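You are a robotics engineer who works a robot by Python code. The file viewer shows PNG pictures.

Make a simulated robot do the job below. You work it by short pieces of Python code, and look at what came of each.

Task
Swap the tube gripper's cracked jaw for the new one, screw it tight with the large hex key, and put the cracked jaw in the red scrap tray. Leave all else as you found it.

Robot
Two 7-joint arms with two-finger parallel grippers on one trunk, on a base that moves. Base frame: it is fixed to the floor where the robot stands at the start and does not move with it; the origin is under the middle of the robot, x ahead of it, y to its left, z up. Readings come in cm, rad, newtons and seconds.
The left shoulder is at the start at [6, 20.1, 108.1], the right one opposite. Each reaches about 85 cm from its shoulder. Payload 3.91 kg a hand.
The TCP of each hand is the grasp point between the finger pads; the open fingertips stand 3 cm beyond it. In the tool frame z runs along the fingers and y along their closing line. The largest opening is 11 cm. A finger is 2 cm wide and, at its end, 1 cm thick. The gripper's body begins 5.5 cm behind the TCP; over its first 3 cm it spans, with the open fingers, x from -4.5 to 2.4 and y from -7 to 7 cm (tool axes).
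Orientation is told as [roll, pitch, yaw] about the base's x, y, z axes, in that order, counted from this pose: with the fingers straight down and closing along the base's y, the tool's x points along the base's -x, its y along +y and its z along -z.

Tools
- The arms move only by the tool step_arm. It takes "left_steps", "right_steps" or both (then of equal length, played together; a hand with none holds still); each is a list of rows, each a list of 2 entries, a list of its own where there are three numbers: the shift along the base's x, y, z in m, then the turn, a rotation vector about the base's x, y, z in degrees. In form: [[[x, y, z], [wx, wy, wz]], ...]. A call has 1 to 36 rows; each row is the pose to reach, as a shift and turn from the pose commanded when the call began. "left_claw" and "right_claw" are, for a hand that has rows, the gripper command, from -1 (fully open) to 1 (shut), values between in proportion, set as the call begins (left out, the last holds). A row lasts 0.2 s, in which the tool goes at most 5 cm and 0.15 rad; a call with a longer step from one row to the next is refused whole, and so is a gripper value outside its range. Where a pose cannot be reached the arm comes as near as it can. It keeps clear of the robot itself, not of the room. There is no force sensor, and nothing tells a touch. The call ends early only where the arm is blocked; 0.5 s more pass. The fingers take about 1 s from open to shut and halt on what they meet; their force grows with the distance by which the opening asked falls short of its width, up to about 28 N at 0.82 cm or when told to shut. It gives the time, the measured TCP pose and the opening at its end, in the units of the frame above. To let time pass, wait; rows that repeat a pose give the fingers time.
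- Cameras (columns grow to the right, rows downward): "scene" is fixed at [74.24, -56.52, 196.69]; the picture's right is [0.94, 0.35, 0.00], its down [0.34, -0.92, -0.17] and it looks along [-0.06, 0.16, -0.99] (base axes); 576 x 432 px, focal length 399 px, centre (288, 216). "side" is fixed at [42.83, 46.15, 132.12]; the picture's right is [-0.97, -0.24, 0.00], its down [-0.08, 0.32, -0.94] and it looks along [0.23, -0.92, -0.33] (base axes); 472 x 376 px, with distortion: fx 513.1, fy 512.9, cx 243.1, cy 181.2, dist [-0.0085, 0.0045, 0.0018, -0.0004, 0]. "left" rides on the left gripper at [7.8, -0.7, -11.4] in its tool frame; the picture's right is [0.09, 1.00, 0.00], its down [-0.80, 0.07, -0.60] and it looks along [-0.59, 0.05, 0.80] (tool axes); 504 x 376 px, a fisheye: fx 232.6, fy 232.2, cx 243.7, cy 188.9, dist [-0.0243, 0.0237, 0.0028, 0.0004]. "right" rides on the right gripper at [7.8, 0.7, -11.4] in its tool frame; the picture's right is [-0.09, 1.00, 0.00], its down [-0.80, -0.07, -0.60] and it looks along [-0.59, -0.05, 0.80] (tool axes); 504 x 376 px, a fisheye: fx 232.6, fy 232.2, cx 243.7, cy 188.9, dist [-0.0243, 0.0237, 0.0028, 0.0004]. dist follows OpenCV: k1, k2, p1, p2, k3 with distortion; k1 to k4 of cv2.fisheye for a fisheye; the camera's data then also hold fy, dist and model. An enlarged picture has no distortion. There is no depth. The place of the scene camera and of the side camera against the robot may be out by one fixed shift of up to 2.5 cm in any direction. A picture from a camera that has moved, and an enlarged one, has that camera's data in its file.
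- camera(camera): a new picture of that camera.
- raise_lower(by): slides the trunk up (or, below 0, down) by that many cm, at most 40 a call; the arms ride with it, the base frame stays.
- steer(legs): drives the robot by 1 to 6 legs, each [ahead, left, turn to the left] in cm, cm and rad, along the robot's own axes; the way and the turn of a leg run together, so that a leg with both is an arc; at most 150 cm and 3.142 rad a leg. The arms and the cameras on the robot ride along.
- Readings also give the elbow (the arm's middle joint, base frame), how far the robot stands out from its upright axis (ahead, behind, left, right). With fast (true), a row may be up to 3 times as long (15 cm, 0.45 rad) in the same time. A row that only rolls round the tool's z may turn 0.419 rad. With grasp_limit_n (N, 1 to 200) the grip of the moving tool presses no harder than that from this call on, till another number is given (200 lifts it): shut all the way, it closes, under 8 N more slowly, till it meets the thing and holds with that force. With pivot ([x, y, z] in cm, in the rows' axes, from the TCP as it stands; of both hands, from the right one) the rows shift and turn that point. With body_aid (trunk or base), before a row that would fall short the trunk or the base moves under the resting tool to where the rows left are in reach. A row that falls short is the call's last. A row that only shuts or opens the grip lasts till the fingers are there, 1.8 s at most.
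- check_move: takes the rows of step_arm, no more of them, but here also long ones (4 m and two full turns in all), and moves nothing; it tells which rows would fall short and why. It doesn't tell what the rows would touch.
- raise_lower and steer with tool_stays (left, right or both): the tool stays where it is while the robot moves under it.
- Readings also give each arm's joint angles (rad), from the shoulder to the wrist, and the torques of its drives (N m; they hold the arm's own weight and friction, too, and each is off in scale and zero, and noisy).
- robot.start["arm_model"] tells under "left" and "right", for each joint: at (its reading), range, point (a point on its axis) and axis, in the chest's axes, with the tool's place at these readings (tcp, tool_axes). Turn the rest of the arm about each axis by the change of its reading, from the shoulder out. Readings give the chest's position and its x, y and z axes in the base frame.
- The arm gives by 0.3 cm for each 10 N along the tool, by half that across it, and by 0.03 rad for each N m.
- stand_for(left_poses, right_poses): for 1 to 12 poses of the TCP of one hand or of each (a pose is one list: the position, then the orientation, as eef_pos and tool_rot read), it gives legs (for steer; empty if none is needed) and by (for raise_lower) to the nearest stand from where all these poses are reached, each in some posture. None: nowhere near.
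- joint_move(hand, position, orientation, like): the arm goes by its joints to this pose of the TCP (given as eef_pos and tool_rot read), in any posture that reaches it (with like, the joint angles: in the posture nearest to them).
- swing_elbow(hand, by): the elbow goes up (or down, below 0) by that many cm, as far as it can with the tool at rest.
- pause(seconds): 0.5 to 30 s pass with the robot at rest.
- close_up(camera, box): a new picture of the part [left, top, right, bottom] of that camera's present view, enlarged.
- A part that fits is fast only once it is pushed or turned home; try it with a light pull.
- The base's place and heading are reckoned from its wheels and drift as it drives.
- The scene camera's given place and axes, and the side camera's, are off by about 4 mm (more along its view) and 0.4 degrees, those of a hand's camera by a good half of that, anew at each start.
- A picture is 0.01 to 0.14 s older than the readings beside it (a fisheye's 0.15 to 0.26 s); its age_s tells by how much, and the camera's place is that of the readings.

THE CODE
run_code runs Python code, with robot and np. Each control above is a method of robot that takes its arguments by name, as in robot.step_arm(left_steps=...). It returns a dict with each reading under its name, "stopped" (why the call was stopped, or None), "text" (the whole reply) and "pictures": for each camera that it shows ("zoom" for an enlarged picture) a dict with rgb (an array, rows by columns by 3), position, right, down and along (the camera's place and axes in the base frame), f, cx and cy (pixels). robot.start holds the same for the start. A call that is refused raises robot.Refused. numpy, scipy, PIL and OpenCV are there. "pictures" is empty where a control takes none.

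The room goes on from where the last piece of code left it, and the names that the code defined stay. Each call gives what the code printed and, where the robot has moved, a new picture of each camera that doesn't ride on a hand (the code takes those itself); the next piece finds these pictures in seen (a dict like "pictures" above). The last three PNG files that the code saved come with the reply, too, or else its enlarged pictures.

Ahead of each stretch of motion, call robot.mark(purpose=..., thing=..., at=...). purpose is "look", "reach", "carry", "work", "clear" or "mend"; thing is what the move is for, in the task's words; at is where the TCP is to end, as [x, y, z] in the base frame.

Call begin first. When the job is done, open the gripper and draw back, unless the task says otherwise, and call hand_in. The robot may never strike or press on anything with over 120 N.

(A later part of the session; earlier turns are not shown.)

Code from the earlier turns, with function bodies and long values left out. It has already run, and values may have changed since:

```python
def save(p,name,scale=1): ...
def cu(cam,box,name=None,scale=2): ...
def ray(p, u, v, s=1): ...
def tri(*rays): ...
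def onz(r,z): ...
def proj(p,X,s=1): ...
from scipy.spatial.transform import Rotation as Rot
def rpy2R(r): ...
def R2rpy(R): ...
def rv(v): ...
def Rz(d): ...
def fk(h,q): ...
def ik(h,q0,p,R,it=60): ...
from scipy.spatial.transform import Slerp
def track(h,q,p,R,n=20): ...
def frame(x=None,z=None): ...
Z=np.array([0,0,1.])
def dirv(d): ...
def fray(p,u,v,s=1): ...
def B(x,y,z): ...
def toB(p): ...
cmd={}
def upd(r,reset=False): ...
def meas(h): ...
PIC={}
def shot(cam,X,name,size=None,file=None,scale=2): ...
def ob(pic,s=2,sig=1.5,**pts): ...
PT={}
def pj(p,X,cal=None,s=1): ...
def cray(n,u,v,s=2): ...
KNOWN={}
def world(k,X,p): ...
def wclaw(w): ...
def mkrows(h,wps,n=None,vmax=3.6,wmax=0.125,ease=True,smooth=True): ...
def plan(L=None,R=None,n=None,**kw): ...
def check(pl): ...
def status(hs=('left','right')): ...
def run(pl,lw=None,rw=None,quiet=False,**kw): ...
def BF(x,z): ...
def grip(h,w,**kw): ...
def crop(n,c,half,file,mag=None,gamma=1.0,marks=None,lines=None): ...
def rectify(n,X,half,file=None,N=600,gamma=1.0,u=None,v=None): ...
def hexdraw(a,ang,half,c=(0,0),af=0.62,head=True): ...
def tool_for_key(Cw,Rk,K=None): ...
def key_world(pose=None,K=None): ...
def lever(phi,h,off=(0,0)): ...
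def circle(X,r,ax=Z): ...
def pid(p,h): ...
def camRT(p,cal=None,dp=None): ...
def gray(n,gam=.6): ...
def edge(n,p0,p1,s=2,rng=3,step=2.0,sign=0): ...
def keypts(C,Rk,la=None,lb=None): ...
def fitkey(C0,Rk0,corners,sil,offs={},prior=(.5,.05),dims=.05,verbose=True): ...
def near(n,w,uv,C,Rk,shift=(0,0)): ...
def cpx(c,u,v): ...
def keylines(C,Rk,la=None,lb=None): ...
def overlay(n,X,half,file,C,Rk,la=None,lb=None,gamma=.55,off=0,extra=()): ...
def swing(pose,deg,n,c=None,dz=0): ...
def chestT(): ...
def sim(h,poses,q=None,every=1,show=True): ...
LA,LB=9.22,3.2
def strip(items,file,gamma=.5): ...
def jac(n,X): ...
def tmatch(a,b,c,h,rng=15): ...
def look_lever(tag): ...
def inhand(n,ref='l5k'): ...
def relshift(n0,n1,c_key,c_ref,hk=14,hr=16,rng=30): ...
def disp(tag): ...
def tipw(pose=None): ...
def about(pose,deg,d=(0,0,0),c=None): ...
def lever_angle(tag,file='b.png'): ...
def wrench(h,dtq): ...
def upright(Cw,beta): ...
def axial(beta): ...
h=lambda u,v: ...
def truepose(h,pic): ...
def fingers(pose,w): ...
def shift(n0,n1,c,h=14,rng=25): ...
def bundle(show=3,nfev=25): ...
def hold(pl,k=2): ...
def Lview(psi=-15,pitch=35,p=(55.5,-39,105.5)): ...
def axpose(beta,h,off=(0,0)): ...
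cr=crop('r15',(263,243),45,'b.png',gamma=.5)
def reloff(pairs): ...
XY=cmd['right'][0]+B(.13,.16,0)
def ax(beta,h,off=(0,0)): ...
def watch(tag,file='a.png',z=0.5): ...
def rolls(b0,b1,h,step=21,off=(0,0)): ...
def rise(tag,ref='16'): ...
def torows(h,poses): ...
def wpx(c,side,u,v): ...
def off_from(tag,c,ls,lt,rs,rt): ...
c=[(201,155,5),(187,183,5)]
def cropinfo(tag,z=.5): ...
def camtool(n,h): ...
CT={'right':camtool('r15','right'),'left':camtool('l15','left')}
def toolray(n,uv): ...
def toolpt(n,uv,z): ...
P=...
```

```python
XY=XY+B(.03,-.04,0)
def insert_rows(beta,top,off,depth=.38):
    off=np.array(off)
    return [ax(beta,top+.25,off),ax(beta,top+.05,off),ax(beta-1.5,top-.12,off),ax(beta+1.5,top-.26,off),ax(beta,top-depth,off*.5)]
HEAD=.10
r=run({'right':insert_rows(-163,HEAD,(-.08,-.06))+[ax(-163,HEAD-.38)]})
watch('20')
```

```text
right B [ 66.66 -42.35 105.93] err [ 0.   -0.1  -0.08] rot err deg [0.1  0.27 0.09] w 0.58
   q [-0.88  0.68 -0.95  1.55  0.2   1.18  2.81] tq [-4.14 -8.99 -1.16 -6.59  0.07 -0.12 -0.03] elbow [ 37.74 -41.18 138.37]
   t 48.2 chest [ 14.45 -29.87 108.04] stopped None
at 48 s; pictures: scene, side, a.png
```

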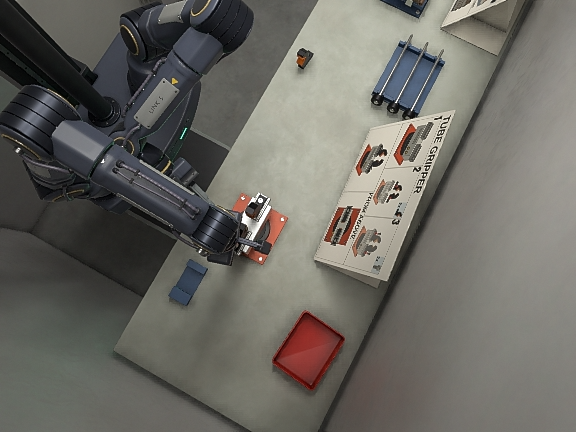

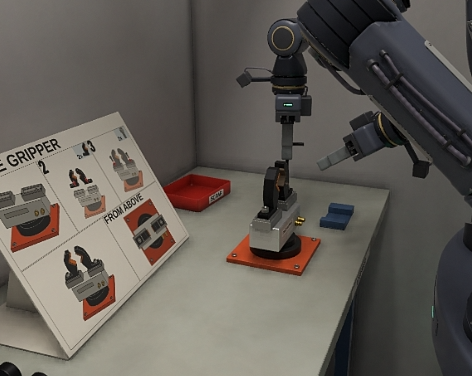

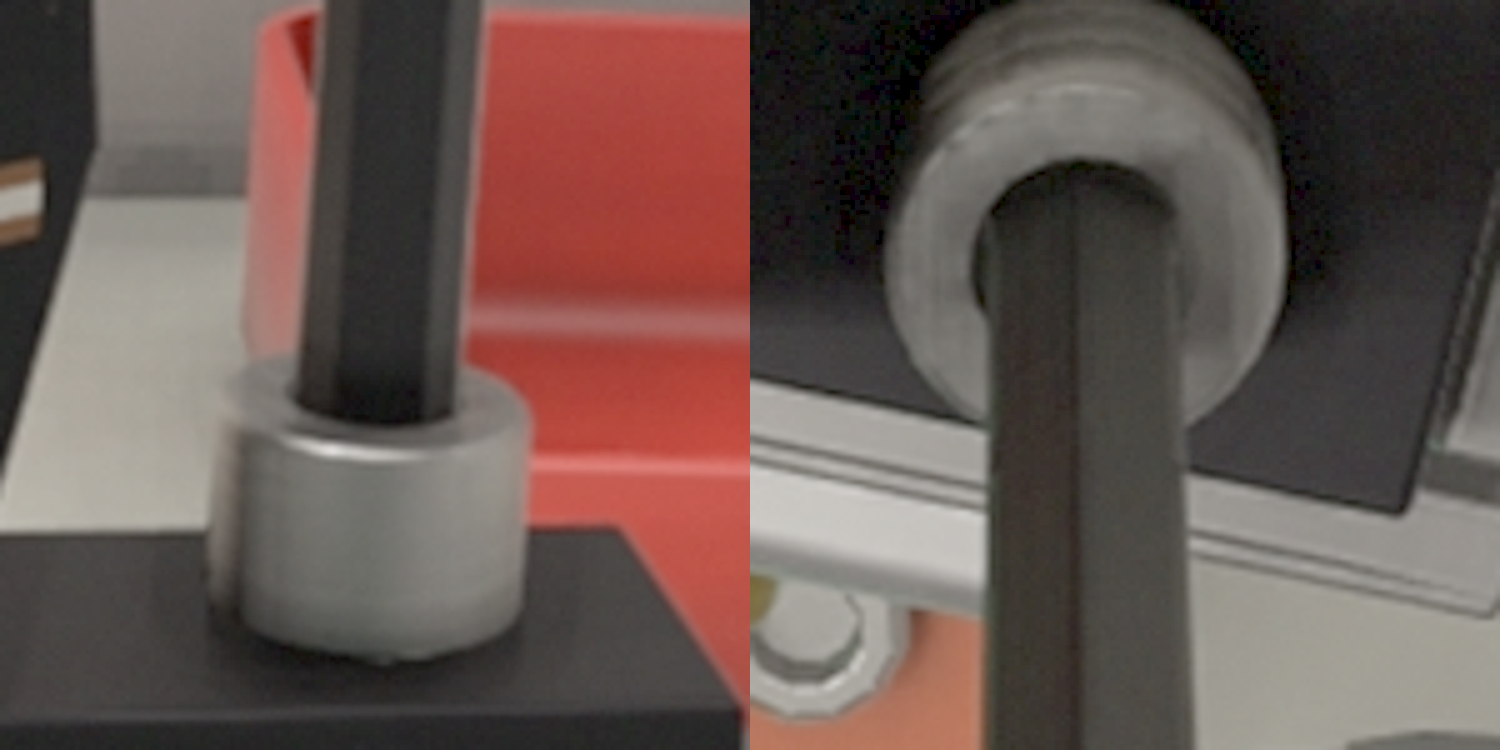

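```python
def stroke_out(pre,tag):
    global HEAD
    h=HEAD-.36
    r=run({'right':pre+[ax(-160,h)]+rolls(-160,200,h,step=22)+[ax(198,h+.3),ax(197,h+.75),ax(197,h+.95)]},quiet=True)
    if r['stopped']: return
    r=run({'right':rolls(197,-163,h+.95,step=23)+[ax(-163,h+.95)]*2})
    c=watch(tag); HEAD=max(rise(tag),HEAD-.15); return c
c=stroke_out([],'21')
```

```text
right B [ 66.83 -42.29 106.81] err [ 0.17 -0.03 -0.17] rot err deg [ 0.04  0.25 -0.26] w 0.58
   q [-0.86  0.65 -0.91  1.53  0.16  1.21  2.85] tq [-4.03 -9.33 -1.12 -5.91  0.02 -0.05 -0.08] elbow [ 37.64 -42.59 139.05]
   t 56.8 chest [ 14.46 -29.87 108.  ] stopped None
head rise cm 0.224 side px -1.8 match 0.93 0.99
at 57 s; pictures: scene, side, a.png
```

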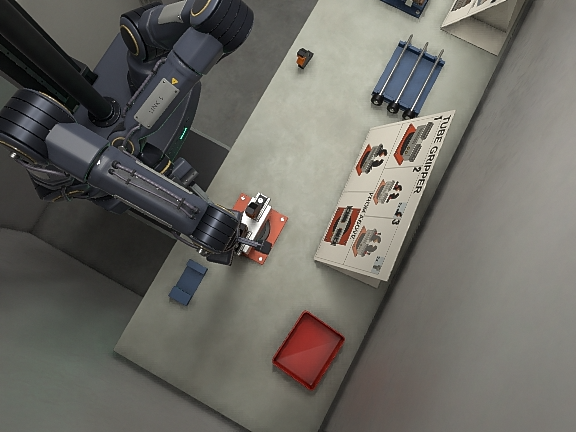

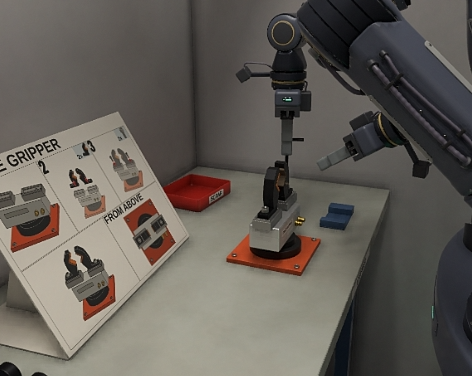

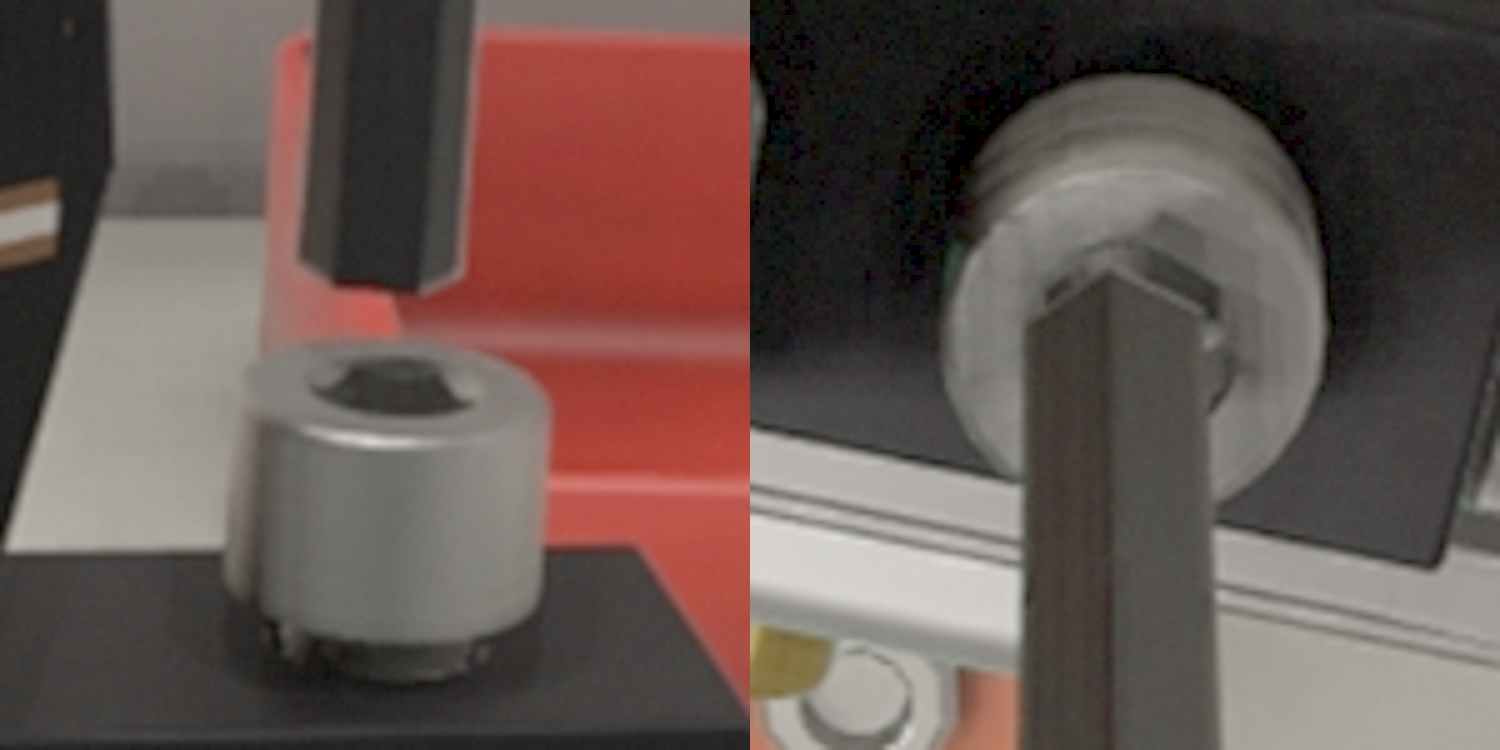

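```python
x=off_from('21',c,(394,385),(383,268),(1133,340),(1122,367))
c=stroke_out(insert_rows(-163,HEAD,(-x[0],-x[1])),'22')
```

```text
tip - socket [0.07 0.06 0.46] res [-0.27  0.02 -0.2  -0.08]
tip ray [ 0.14 -6.33]
right B [ 66.7  -42.34 107.02] err [ 0.04 -0.08 -0.08] rot err deg [-0.25  0.22 -0.2 ] w 0.58
   q [-0.86  0.64 -0.89  1.53  0.14  1.2   2.87] tq [-3.71 -8.58 -0.36 -6.48 -0.1   0.02 -0.1 ] elbow [ 37.57 -42.89 138.84]
   t 66.4 chest [ 14.39 -29.89 107.96] stopped None
head rise cm 0.351 side px -2.7 match 0.9 0.99
at 66 s; pictures: scene, side, a.png
```

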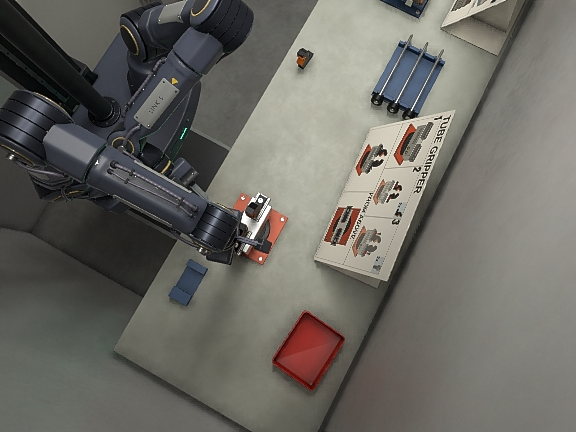

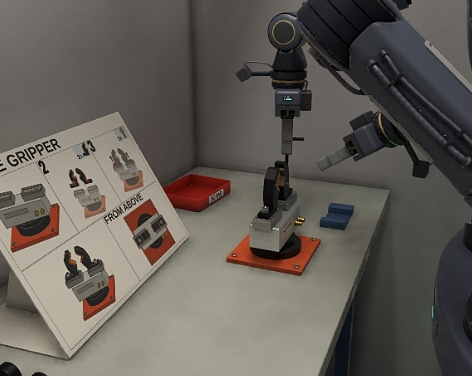

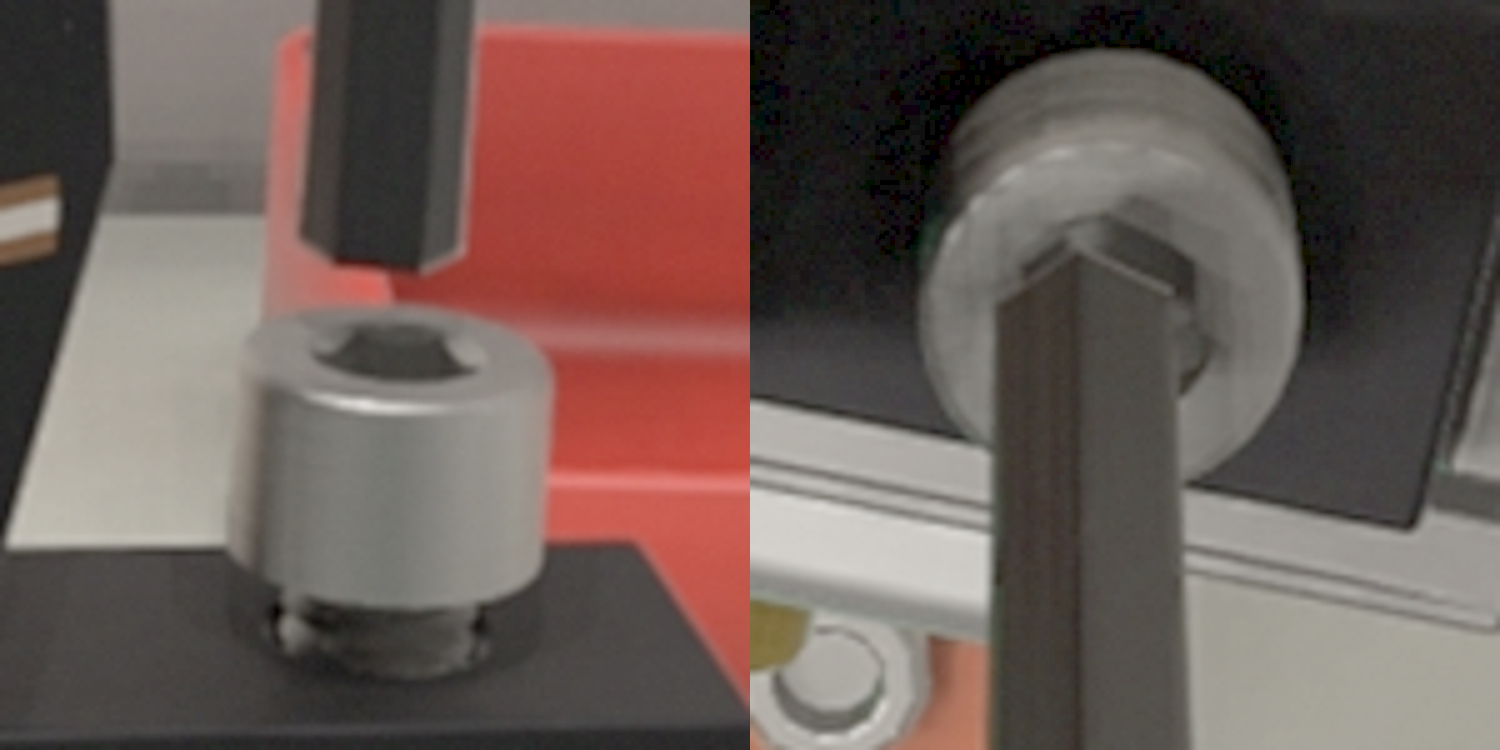

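```python
def stroke_out(pre,tag):
    global HEAD
    h=HEAD-.36
    r=run({'right':pre+[ax(-160,h)]+rolls(-160,200,h,step=22)+[ax(198,h+.3),ax(197,h+.75),ax(197,h+1.0),ax(197,h+1.0)]},quiet=True)
    if r['stopped']: return
    c=watch(tag+'a'); new=rise(tag+'a'); gain=new-HEAD; HEAD=new
    if gain<0.105: status(['right']); print('gain only',gain); return c
    r=run({'right':rolls(197,-163,h+1.0,step=23)+[ax(-163,h+1.0)]*2})
    c=watch(tag); rise(tag); return c
x=off_from('22',c,(399,351),(384,247),(1112,316),(1091,349))
c=stroke_out(insert_rows(-163,HEAD,(-x[0],-x[1])),'23')
```

```text
tip - socket [0.02 0.08 0.42] res [-0.08  0.01 -0.06 -0.03]
tip ray [ 0.14 -6.35]
head rise cm 0.483 side px -2.6 match 0.92 0.99
right B [ 66.61 -42.25 107.28] err [-0.05  0.01  0.  ] rot err deg [-0.18  0.19 -0.2 ] w 0.58
   q [-0.84  0.62 -0.85  1.53  0.1   1.21  2.9 ] tq [-3.54 -8.26 -0.53 -6.44  0.03  0.08 -0.1 ] elbow [ 37.32 -43.31 138.98]
   t 76.0 chest [ 14.39 -29.82 108.06] stopped None
head rise cm 0.48 side px -2.8 match 0.9 0.99
at 76 s; pictures: scene, side, a.png
```

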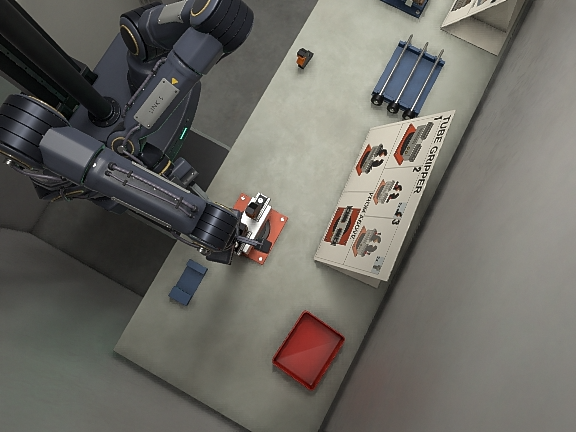

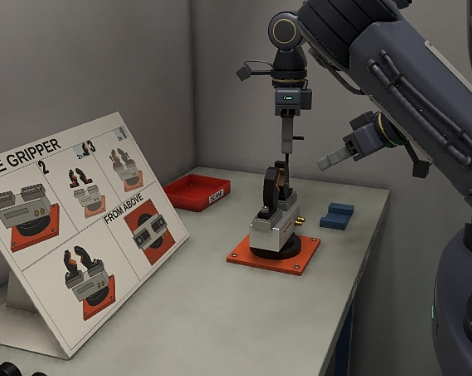

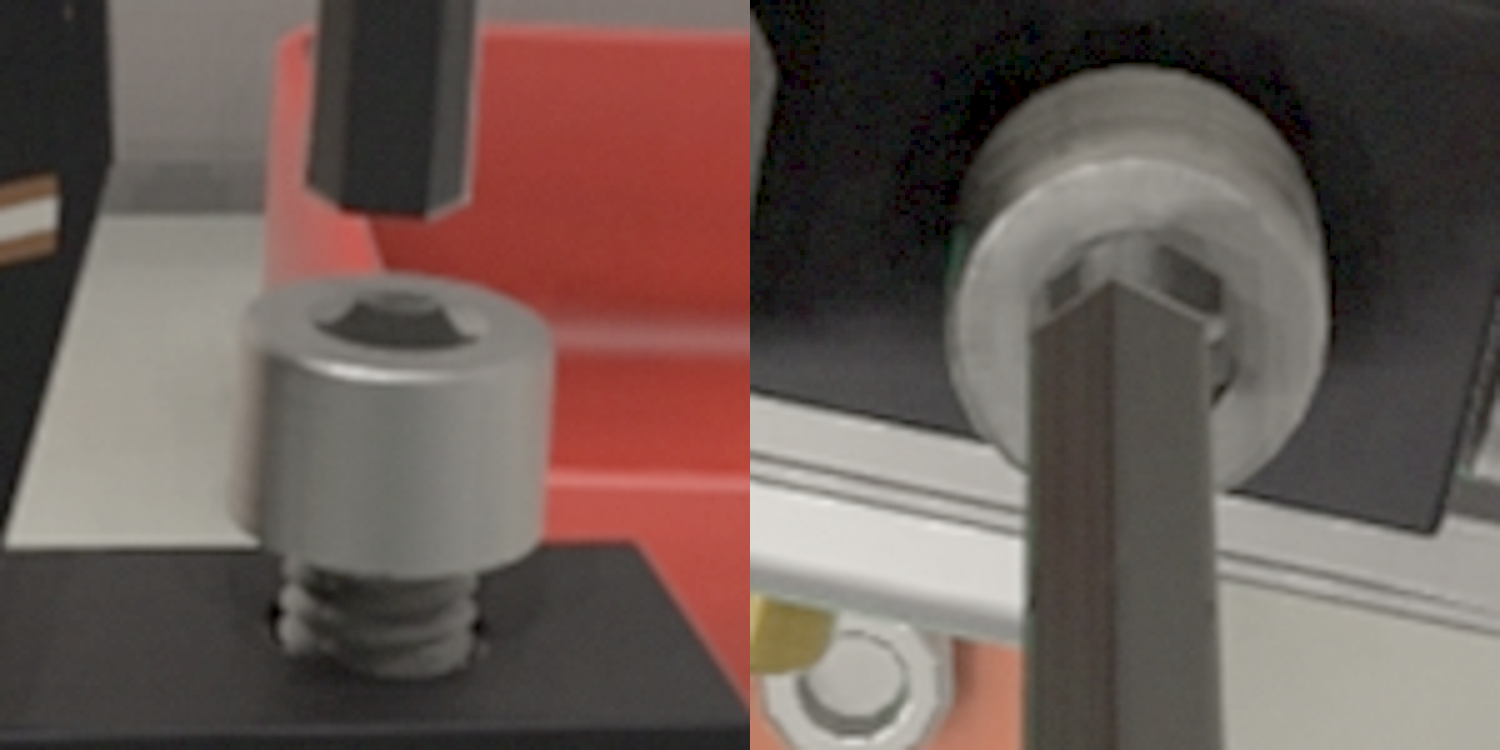

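```python
x=off_from('23',c,(401,319),(390,193),(1137,331),(1126,379))
c=stroke_out(insert_rows(-163,HEAD,(-x[0],-x[1])),'24')
```

```text
tip - socket [0.01 0.06 0.51] res [-0.93  0.08 -0.72 -0.3 ]
tip ray [ 0.15 -6.34]
head rise cm 0.513 side px -2.1 match 0.91 1.0
right B [ 66.76 -42.44 107.15] err [ 0.1  -0.18 -0.26] rot err deg [-0.07  0.22  0.2 ] w 0.58
   q [ 0.04  0.51  0.45  1.53 -0.56  1.33 -2.88] tq [ -4.19 -12.08   3.67  -5.15   0.05   0.01  -0.04] elbow [ 40.68 -58.33 135.42]
   t 81.7 chest [ 14.4  -29.86 108.04] stopped None
gain only 0.029972813585221303
at 82 s; pictures: scene, side, a.png
```

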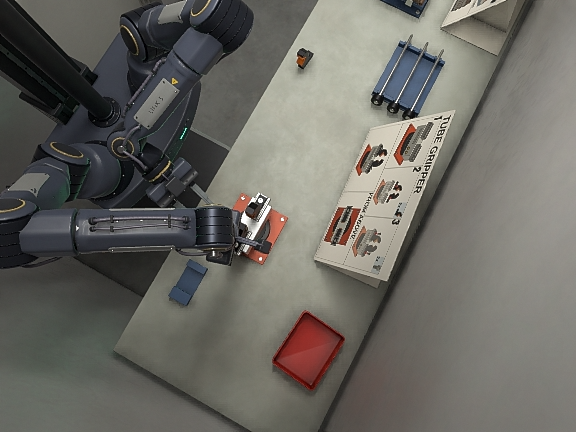

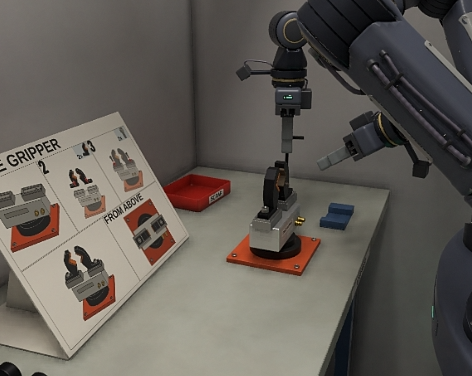

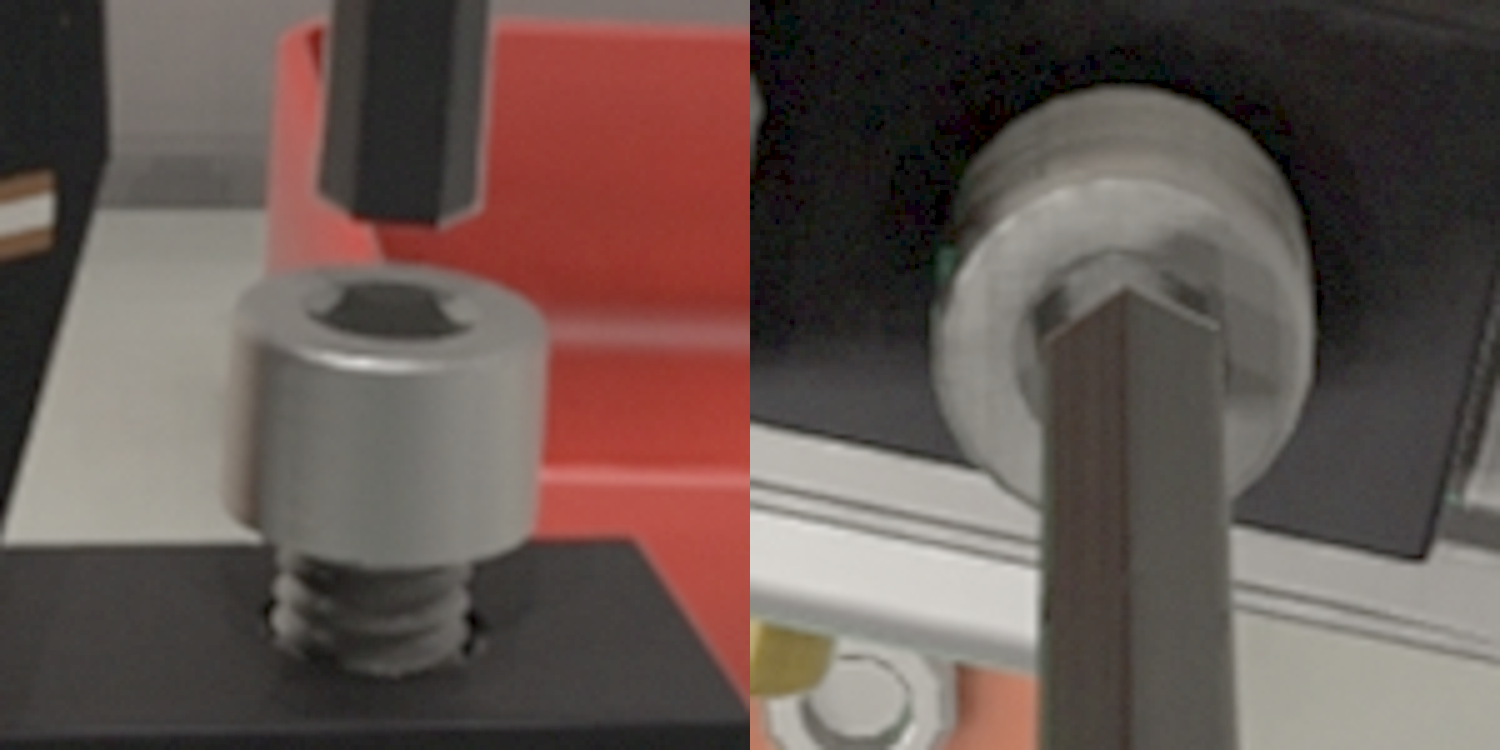

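```python
HEAD_FREE=HEAD
LOFF=B(.12,-.03,-.04)
RW=(B(74,-60,112),axial(197))
Rp=mkrows('right',[(cmd['right'][0]+B(.8,-2,1.5),RW[1]),RW],vmax=3)
print([ (k,toB(PT[k])) for k in('cji','cjI','cjo','cjO')])
JC=(PT['cji']+PT['cjI']+PT['cjo']+PT['cjO'])/4   # middle of the jaw's top face
R_J=BF([0,-1,0],-Z)
p_J=JC+B(0,-1.0,-1.0)-LOFF
preJ=p_J+Z*5.5
Rm=Slerp([0,1],Rot.from_matrix([cmd['left'][1],R_J]))(.55).as_matrix()
Lp=mkrows('left',[(B(58.5,-38.5,110),Rm),(preJ+Z*1.2+B(-1.2,0,0),Slerp([0,1],Rot.from_matrix([cmd['left'][1],R_J]))(.92).as_matrix()),(preJ,R_J)])
print(len(Lp),len(Rp),toB(p_J))
Rp=Rp+[Rp[-1]]*(len(Lp)-len(Rp))
sim('left',Lp,every=3); sim('right',Rp,every=30)
pl=hold({'left':Lp,'right':Rp}); r=check(pl)
```

```text
[('cji', array([ 65.61, -37.32, 103.3 ])), ('cjI', array([ 67.54, -37.32, 103.29])), ('cjo', array([ 65.62, -38.63, 103.32])), ('cjO', array([ 67.5 , -38.62, 103.35]))]
19 9 [ 66.45 -38.94 102.35]
0 [-0.34  0.9   0.98  2.08 -1.9   1.41  2.01] 0.0 elbow [ 49.28  -8.42 130.7 ]
3 [-0.36  0.92  1.01  1.93 -1.71  1.5   2.12] 0.0 elbow [ 49.41  -9.07 130.51]
6 [-0.37  0.94  1.04  1.75 -1.52  1.58  2.24] 0.0 elbow [ 49.71  -9.57 130.13]
9 [-0.36  0.96  1.06  1.56 -1.36  1.66  2.37] 0.0 elbow [ 50.2   -9.88 129.51]
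12 [-0.34  1.02  1.05  1.36 -1.25  1.69  2.49] 0.0 elbow [ 51.43 -10.3  127.87]
15 [-0.32  1.1   1.05  1.14 -1.14  1.72  2.62] 0.0 elbow [ 52.78 -10.77 125.79]
18 [-0.29  1.15  1.05  1.03 -1.08  1.71  2.72] 0.0 elbow [ 53.77 -10.74 124.08]
0 [ 0.05  0.51  0.44  1.51 -0.55  1.34 -2.9 ] 0.0 elbow [ 40.8  -58.45 135.52]
18 [ 0.63  1.    1.59  1.02 -1.42  1.99 -2.98] 0.113 elbow [ 47.38 -69.59 119.37]
right hand would fall short: row 8, 9, 10, 11, 12, 13, 14, 15, 16, 17, 18, 19, 20, 21 (row 8: joint 6, 7 at its end (1 is at the shoulder); short by 1.1 cm and 0.0 rad; another posture of the arm reaches the last pose; with body_aid the robot looks for a place from which the rows are in reach)
at 82 s; pictures: scene, side
```

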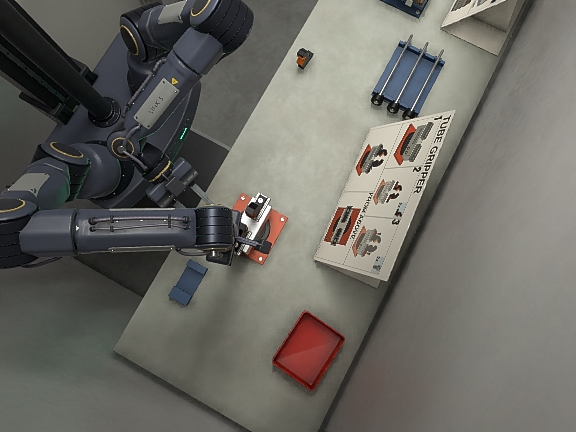

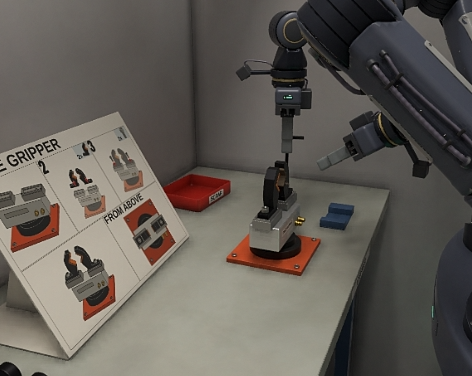

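```python
RW=(B(73,-58,113),axial(168))
Rp=mkrows('right',[(cmd['right'][0]+B(.8,-2,1.5),axial(191)),RW],vmax=3)
Rp=Rp+[Rp[-1]]*(len(Lp)-len(Rp))
pl=hold({'left':Lp,'right':Rp})
t=robot.check_move(**{h+'_steps':torows(h,p) for h,p in pl.items()})['text']; print(t)
if 'every row' in t:
    robot.mark(purpose='reach',thing='cracked jaw',at=list(p_J))
    r=run(pl)
    shot('left',PT['cs']+B(0,2,2),'l25',120,'a.png'); shot('right',PT['cs']+B(0,2,2),'r25',84,'b.png'); shot('side',JC,'d25',None,'c.png')
```

```text
every row is in reach
left B [ 66.66 -38.94 107.86] err [0.21 0.   0.01] rot err deg [ 0.    0.06 -0.24] w 4.03
   q [-0.29  1.14  1.03  1.04 -1.06  1.7   2.71] tq [ -5.82 -17.81   3.86  -3.97   0.03   0.09   0.03] elbow [ 53.58 -10.92 124.36]
right B [ 73.02 -58.05 112.99] err [ 0.02 -0.05 -0.01] rot err deg [-0.11  0.02  0.03] w 0.58
   q [ 0.2   0.55  0.31  1.08 -0.51  1.56 -2.84] tq [ -5.27 -13.63   2.96  -6.18  -0.08   0.04  -0.01] elbow [ 41.63 -60.97 133.95]
   t 86.6 chest [ 14.44 -29.97 108.16] stopped None
at 87 s; pictures: scene, side, a.png, b.png, c.png
```

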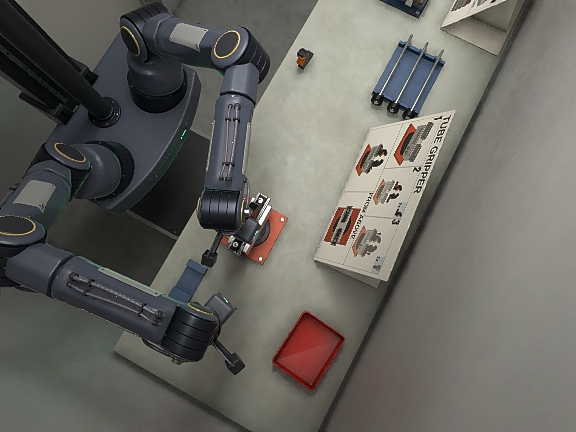

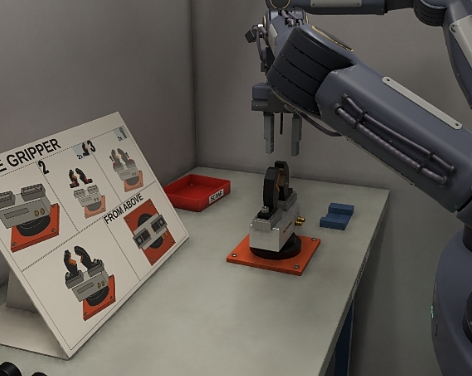

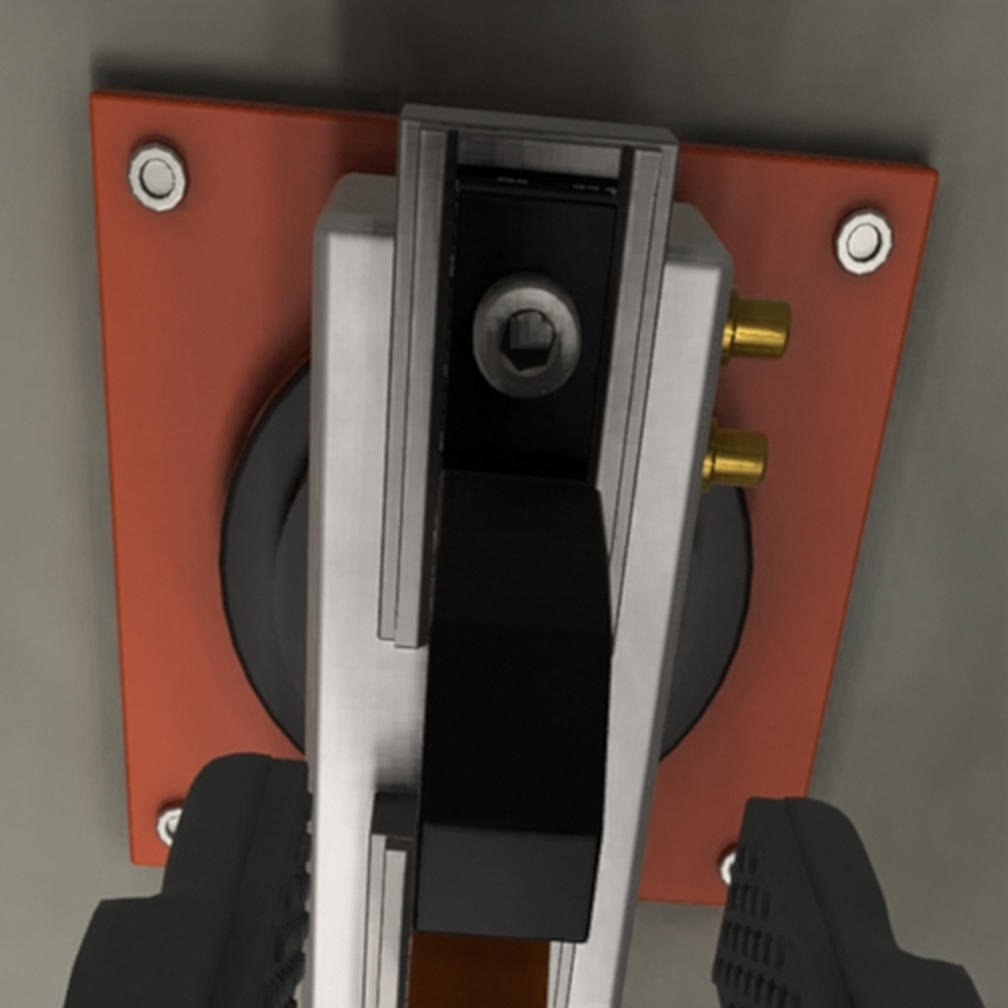

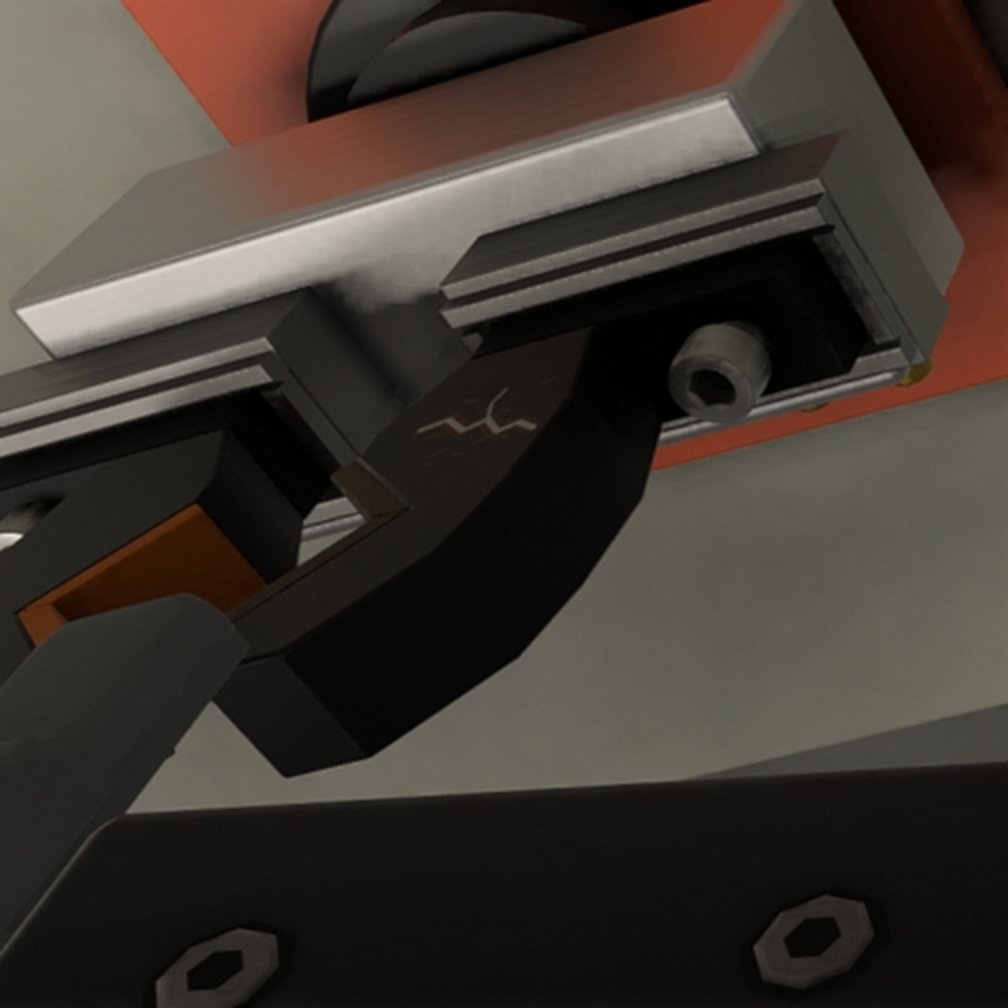

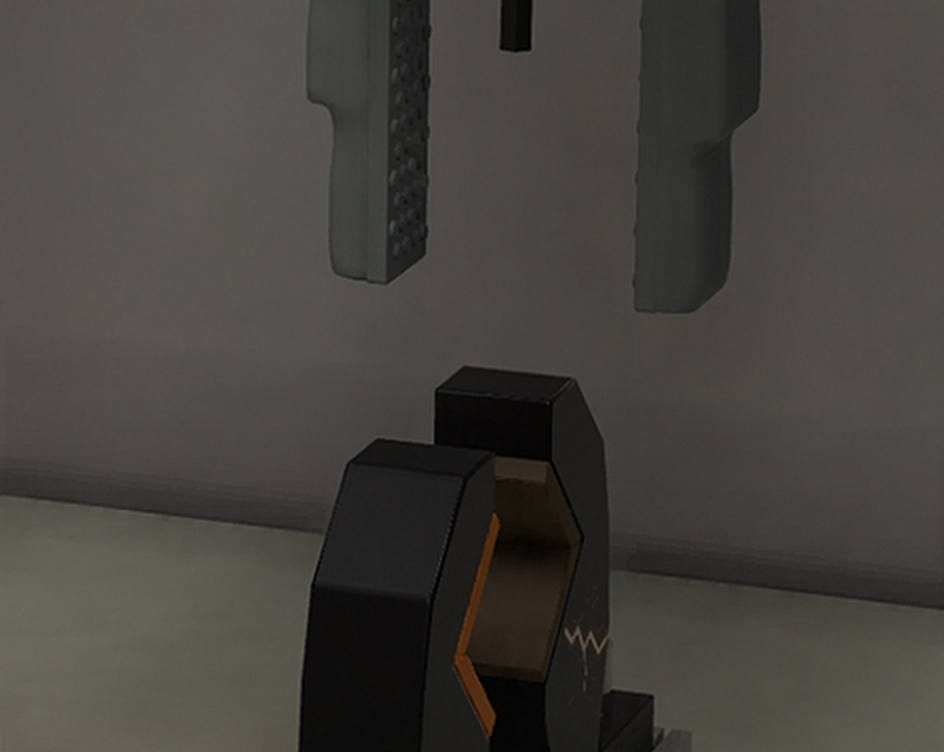

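```python
ob('l25',pD=(157,177),pA=(864,242),plD=(91,93),plA=(939,171),cjO=(421,822),cjo=(599,833),cjI=(416,934),cji=(588,942))
KNOWN['L_h']=(np.array([1,2.06,3]),(.04,.04,.05)); KNOWN['L_i']=(np.array([-1,2.06,3]),(.04,.04,.05)); KNOWN['L_j']=(np.array([-1,-2.06,3]),(.04,.04,.05))
ob('l25',sig=2.5,L_g=(308,760),L_h=(748,798))
ob('d25',sig=2,L_j=(388,284),L_g=(427,253),L_i=(635,311))
ob('r25',cjO=(285,654),cjo=(368,758),cji=(288,778))
bundle()
JC=(PT['cji']+PT['cjI']+PT['cjo']+PT['cjO'])/4
p,R=truepose('left',PIC['l25'])
print('jaw top centre in tool',R.T@(JC-p),'yaw err',np.degrees(np.arcsin((R[:,0]@((PT['cjI']+PT['cjO']-PT['cji']-PT['cjo'])/3.9)))),'true-cmd',toB(p-cmd['left'][0]),np.degrees(toB(Rot.from_matrix(R@cmd['left'][1].T).as_rotvec())))
print(toB(PT['cs']),toB(PT['gs']),toB(JC))
```

```text
left [-0.36  0.03  0.15] [-0.07 -0.11  0.12]
right [-0.16 -0.1   0.21] [-0.17 -0.04 -0.12]
scene [ 1.36  0.94 -0.23] [-0.32  0.06 -0.03]
side [ 1.82  0.87 -0.13] [ 0.16 -0.1   0.12]
rms 0.8803082188980564
  worst ('l25', 'L_g') 3.3
  worst ('l1', 'cji') 2.5
  worst ('r13', 'cs') 2.2
jaw top centre in tool [-0.86 -0.08  4.52] yaw err -0.4227780096147191 true-cmd [ 0.11  0.07 -0.03] [ 0.04  0.07 -0.29]
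[ 66.64 -42.31  97.07] [ 66.65 -29.53  97.01] [ 66.64 -38.01 103.31]
at 87 s; pictures: none, as the robot has not moved
```

```python
R_J=Rz(.35)@R_J; p_J=cmd['left'][0]+B(.06,0,-5.5)
r=run(plan(L=[(p_J,R_J)],n=5),lw=3.2,quiet=True)
r=grip('left',0)
SEAT_CMD=cmd['left']
r=robot.pause(seconds=.5) if False else None
shot('left',PT['cs']+B(0,1,1),'l26',130,'a.png'); shot('right',PT['cs']+B(0,2,0),'r26',84); shot('side',JC-Z*4,'d26',None)
robot.mark(purpose='carry',thing='cracked jaw, out of its seat, to the bench',at=list(B(66,-19,92.3)))
r=run({'left':[(p_J+Z*d,R_J) for d in(.15,.45,.8,1.2,1.5,1.5)]})
shot('right',PT['cs']+B(0,2,0),'r27',84,'b.png'); shot('side',JC-Z*4,'d27',None,'c.png')
```

```text
left B [ 66.68 -39.   102.29] err [ 0.17 -0.06 -0.06] rot err deg [ 0.17  0.23 -0.07] w 2.01
   q [-0.24  1.2   1.01  1.14 -1.1   1.59  2.76] tq [ -5.7  -18.32   4.37  -3.69   0.03   0.04   0.08] elbow [ 55.   -10.04 122.41]
   t 88.8 chest [ 14.47 -29.95 108.2 ] stopped None
left B [ 66.72 -38.89 103.77] err [ 0.21  0.05 -0.08] rot err deg [ 0.29  0.23 -0.07] w 2.01
   q [-0.25  1.19  1.03  1.11 -1.1   1.63  2.76] tq [ -5.98 -20.03   5.31  -4.2    0.06   0.02   0.04] elbow [ 54.74 -10.05 122.58]
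   t 90.3 chest [ 14.61 -29.87 107.89] stopped None
at 90 s; pictures: scene, side, a.png, b.png, c.png
```

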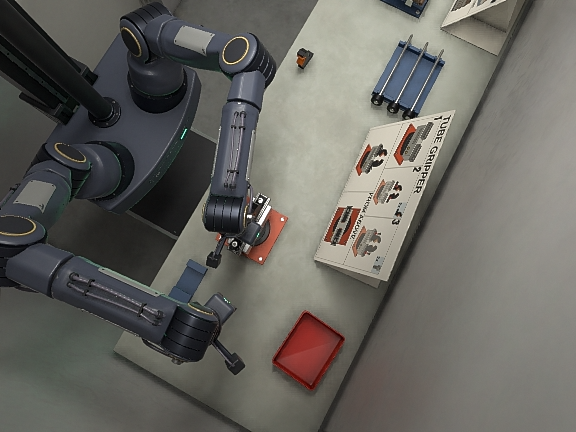

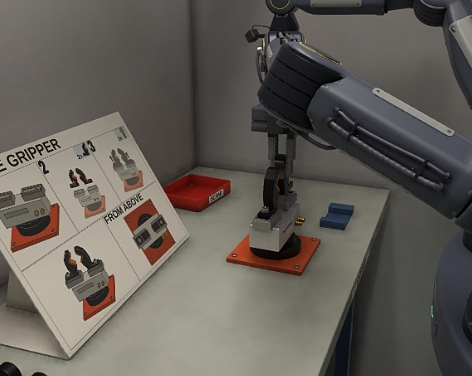

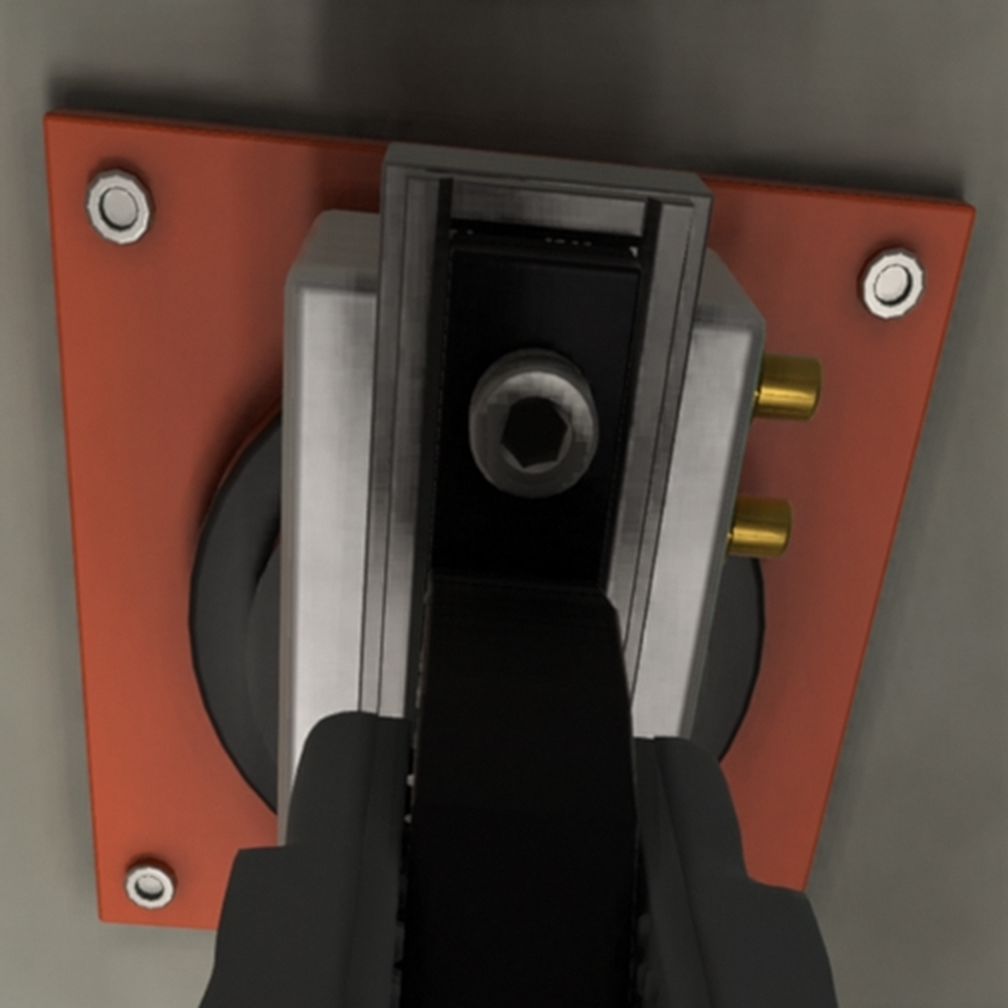

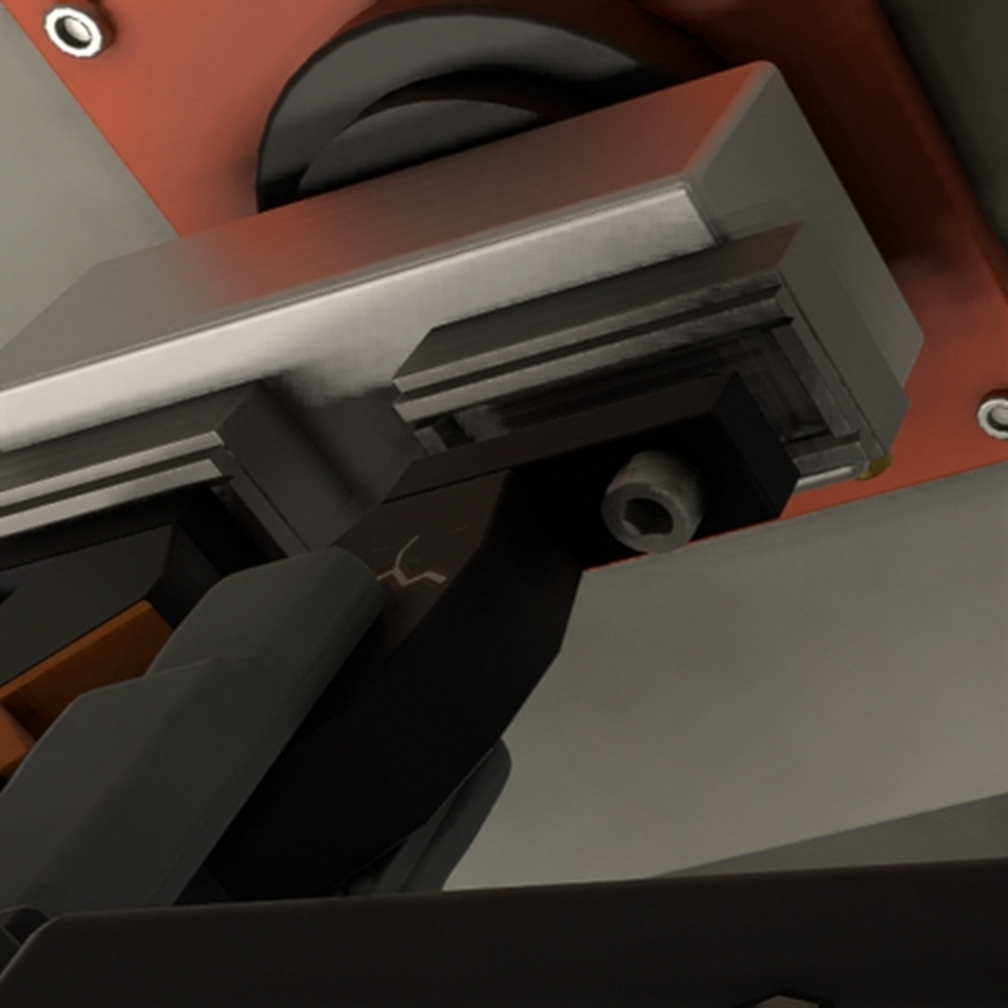

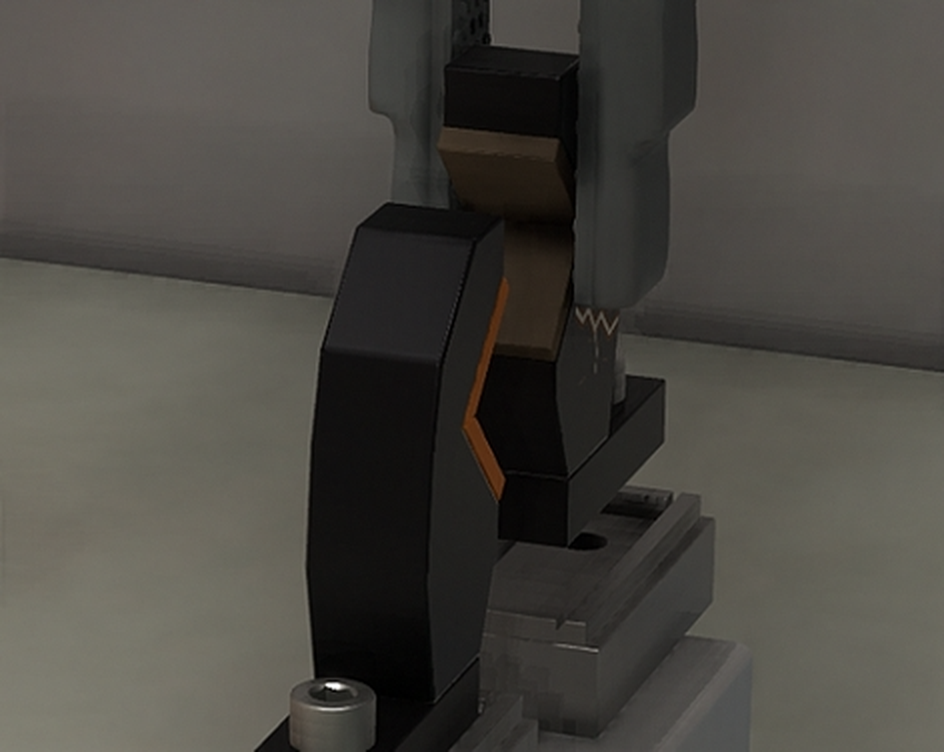

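```python
def zat(n,u,v,X,s=2):
    o,d=cray(n,u,v,s); t=((X[:2]-o[:2])@d[:2])/(d[:2]@d[:2]); return (o+d*t)[2]
print('bench z',zat('D3',744,620,PT['plB']),zat('D3',41,488,PT['plC']),zat('d2k',541,676,PT['h1']),zat('d2k',245,630,PT['h2']),'plate top',PT['plB'][2],PT['plC'][2])
X=B(65.64,-38.05,96); print('foot',zat('d27',567,476,X),zat('d27',567,546,X),'top',zat('d27',562,80,PT['cji']))
PARK=B(71,-12,92.3)
Lp=mkrows('left',[(B(69,-38.5,106),R_J),(B(73,-34,106.5),R_J),(B(73,-22,103),R_J),(PARK+Z*3.5,R_J),(PARK+Z*.9,R_J)],vmax=3)
print(len(Lp)); sim('left',Lp,every=3); r=check({'left':Lp})
```

```text
bench z 85.01220956727097 84.98250707130799 85.0219372192381 85.05394082475792 plate top 85.89798899483237 85.91035572585297
foot 97.80358646248439 96.58150777935981 top 104.72893274698745
15
0 [-0.26  1.19  1.03  1.08 -1.1   1.65  2.74] 0.0 elbow [ 54.75 -10.3  122.53]
3 [-0.21  1.17  1.03  0.95 -1.12  1.71  2.56] 0.0 elbow [ 54.9   -8.65 122.47]
6 [ 0.01  1.09  1.05  1.13 -1.11  1.65  2.51] 0.0 elbow [ 54.4   -1.65 122.48]
9 [ 0.23  1.03  1.06  1.33 -1.12  1.55  2.46] 0.0 elbow [ 52.58   5.05 121.96]
12 [ 0.43  1.02  1.05  1.49 -1.17  1.43  2.42] 0.0 elbow [ 50.56  10.08 120.46]
14 [ 0.46  1.04  1.02  1.52 -1.21  1.39  2.42] 0.0 elbow [ 50.52  10.85 119.44]
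every row is in reach
at 90 s; pictures: scene, side
```

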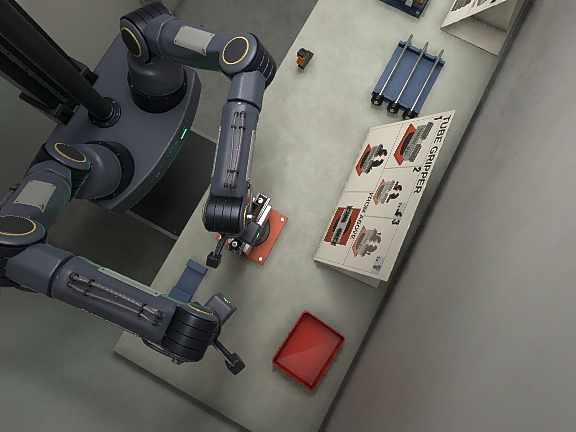

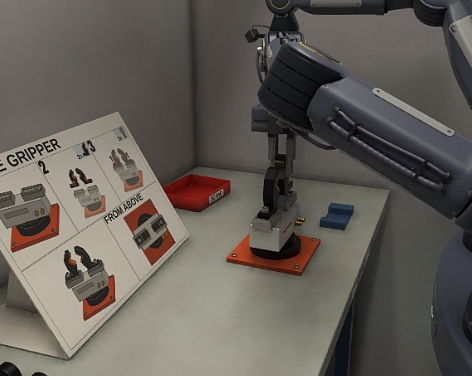

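```python
robot.mark(purpose='carry',thing='cracked jaw (with its screw) to the bench',at=list(PARK))
r=run({'left':Lp+[(PARK+Z*d,R_J) for d in(.55,.3,.1,0,0)]})
shot('side',PARK-Z*4,'d28',110,'a.png'); shot('left',PARK+B(0,-3,-5),'l28',130,'b.png'); shot('right',PT['cs']+B(0,2,-1),'r28',84,'c.png'); shot('scene',PT['cs']+B(0,2,-1),'s28',None)
```

```text
left B [ 71.07 -12.08  92.32] err [ 0.07 -0.08  0.02] rot err deg [ 0.17  0.23 -0.07] w 2.01
   q [ 0.46  1.06  1.    1.52 -1.22  1.37  2.42] tq [ -6.58 -17.78   5.96  -3.74   0.08   0.13   0.09] elbow [ 50.34  10.67 119.18]
   t 95.1 chest [ 14.52 -29.78 108.15] stopped None
at 95 s; pictures: scene, side, a.png, b.png, c.png
```

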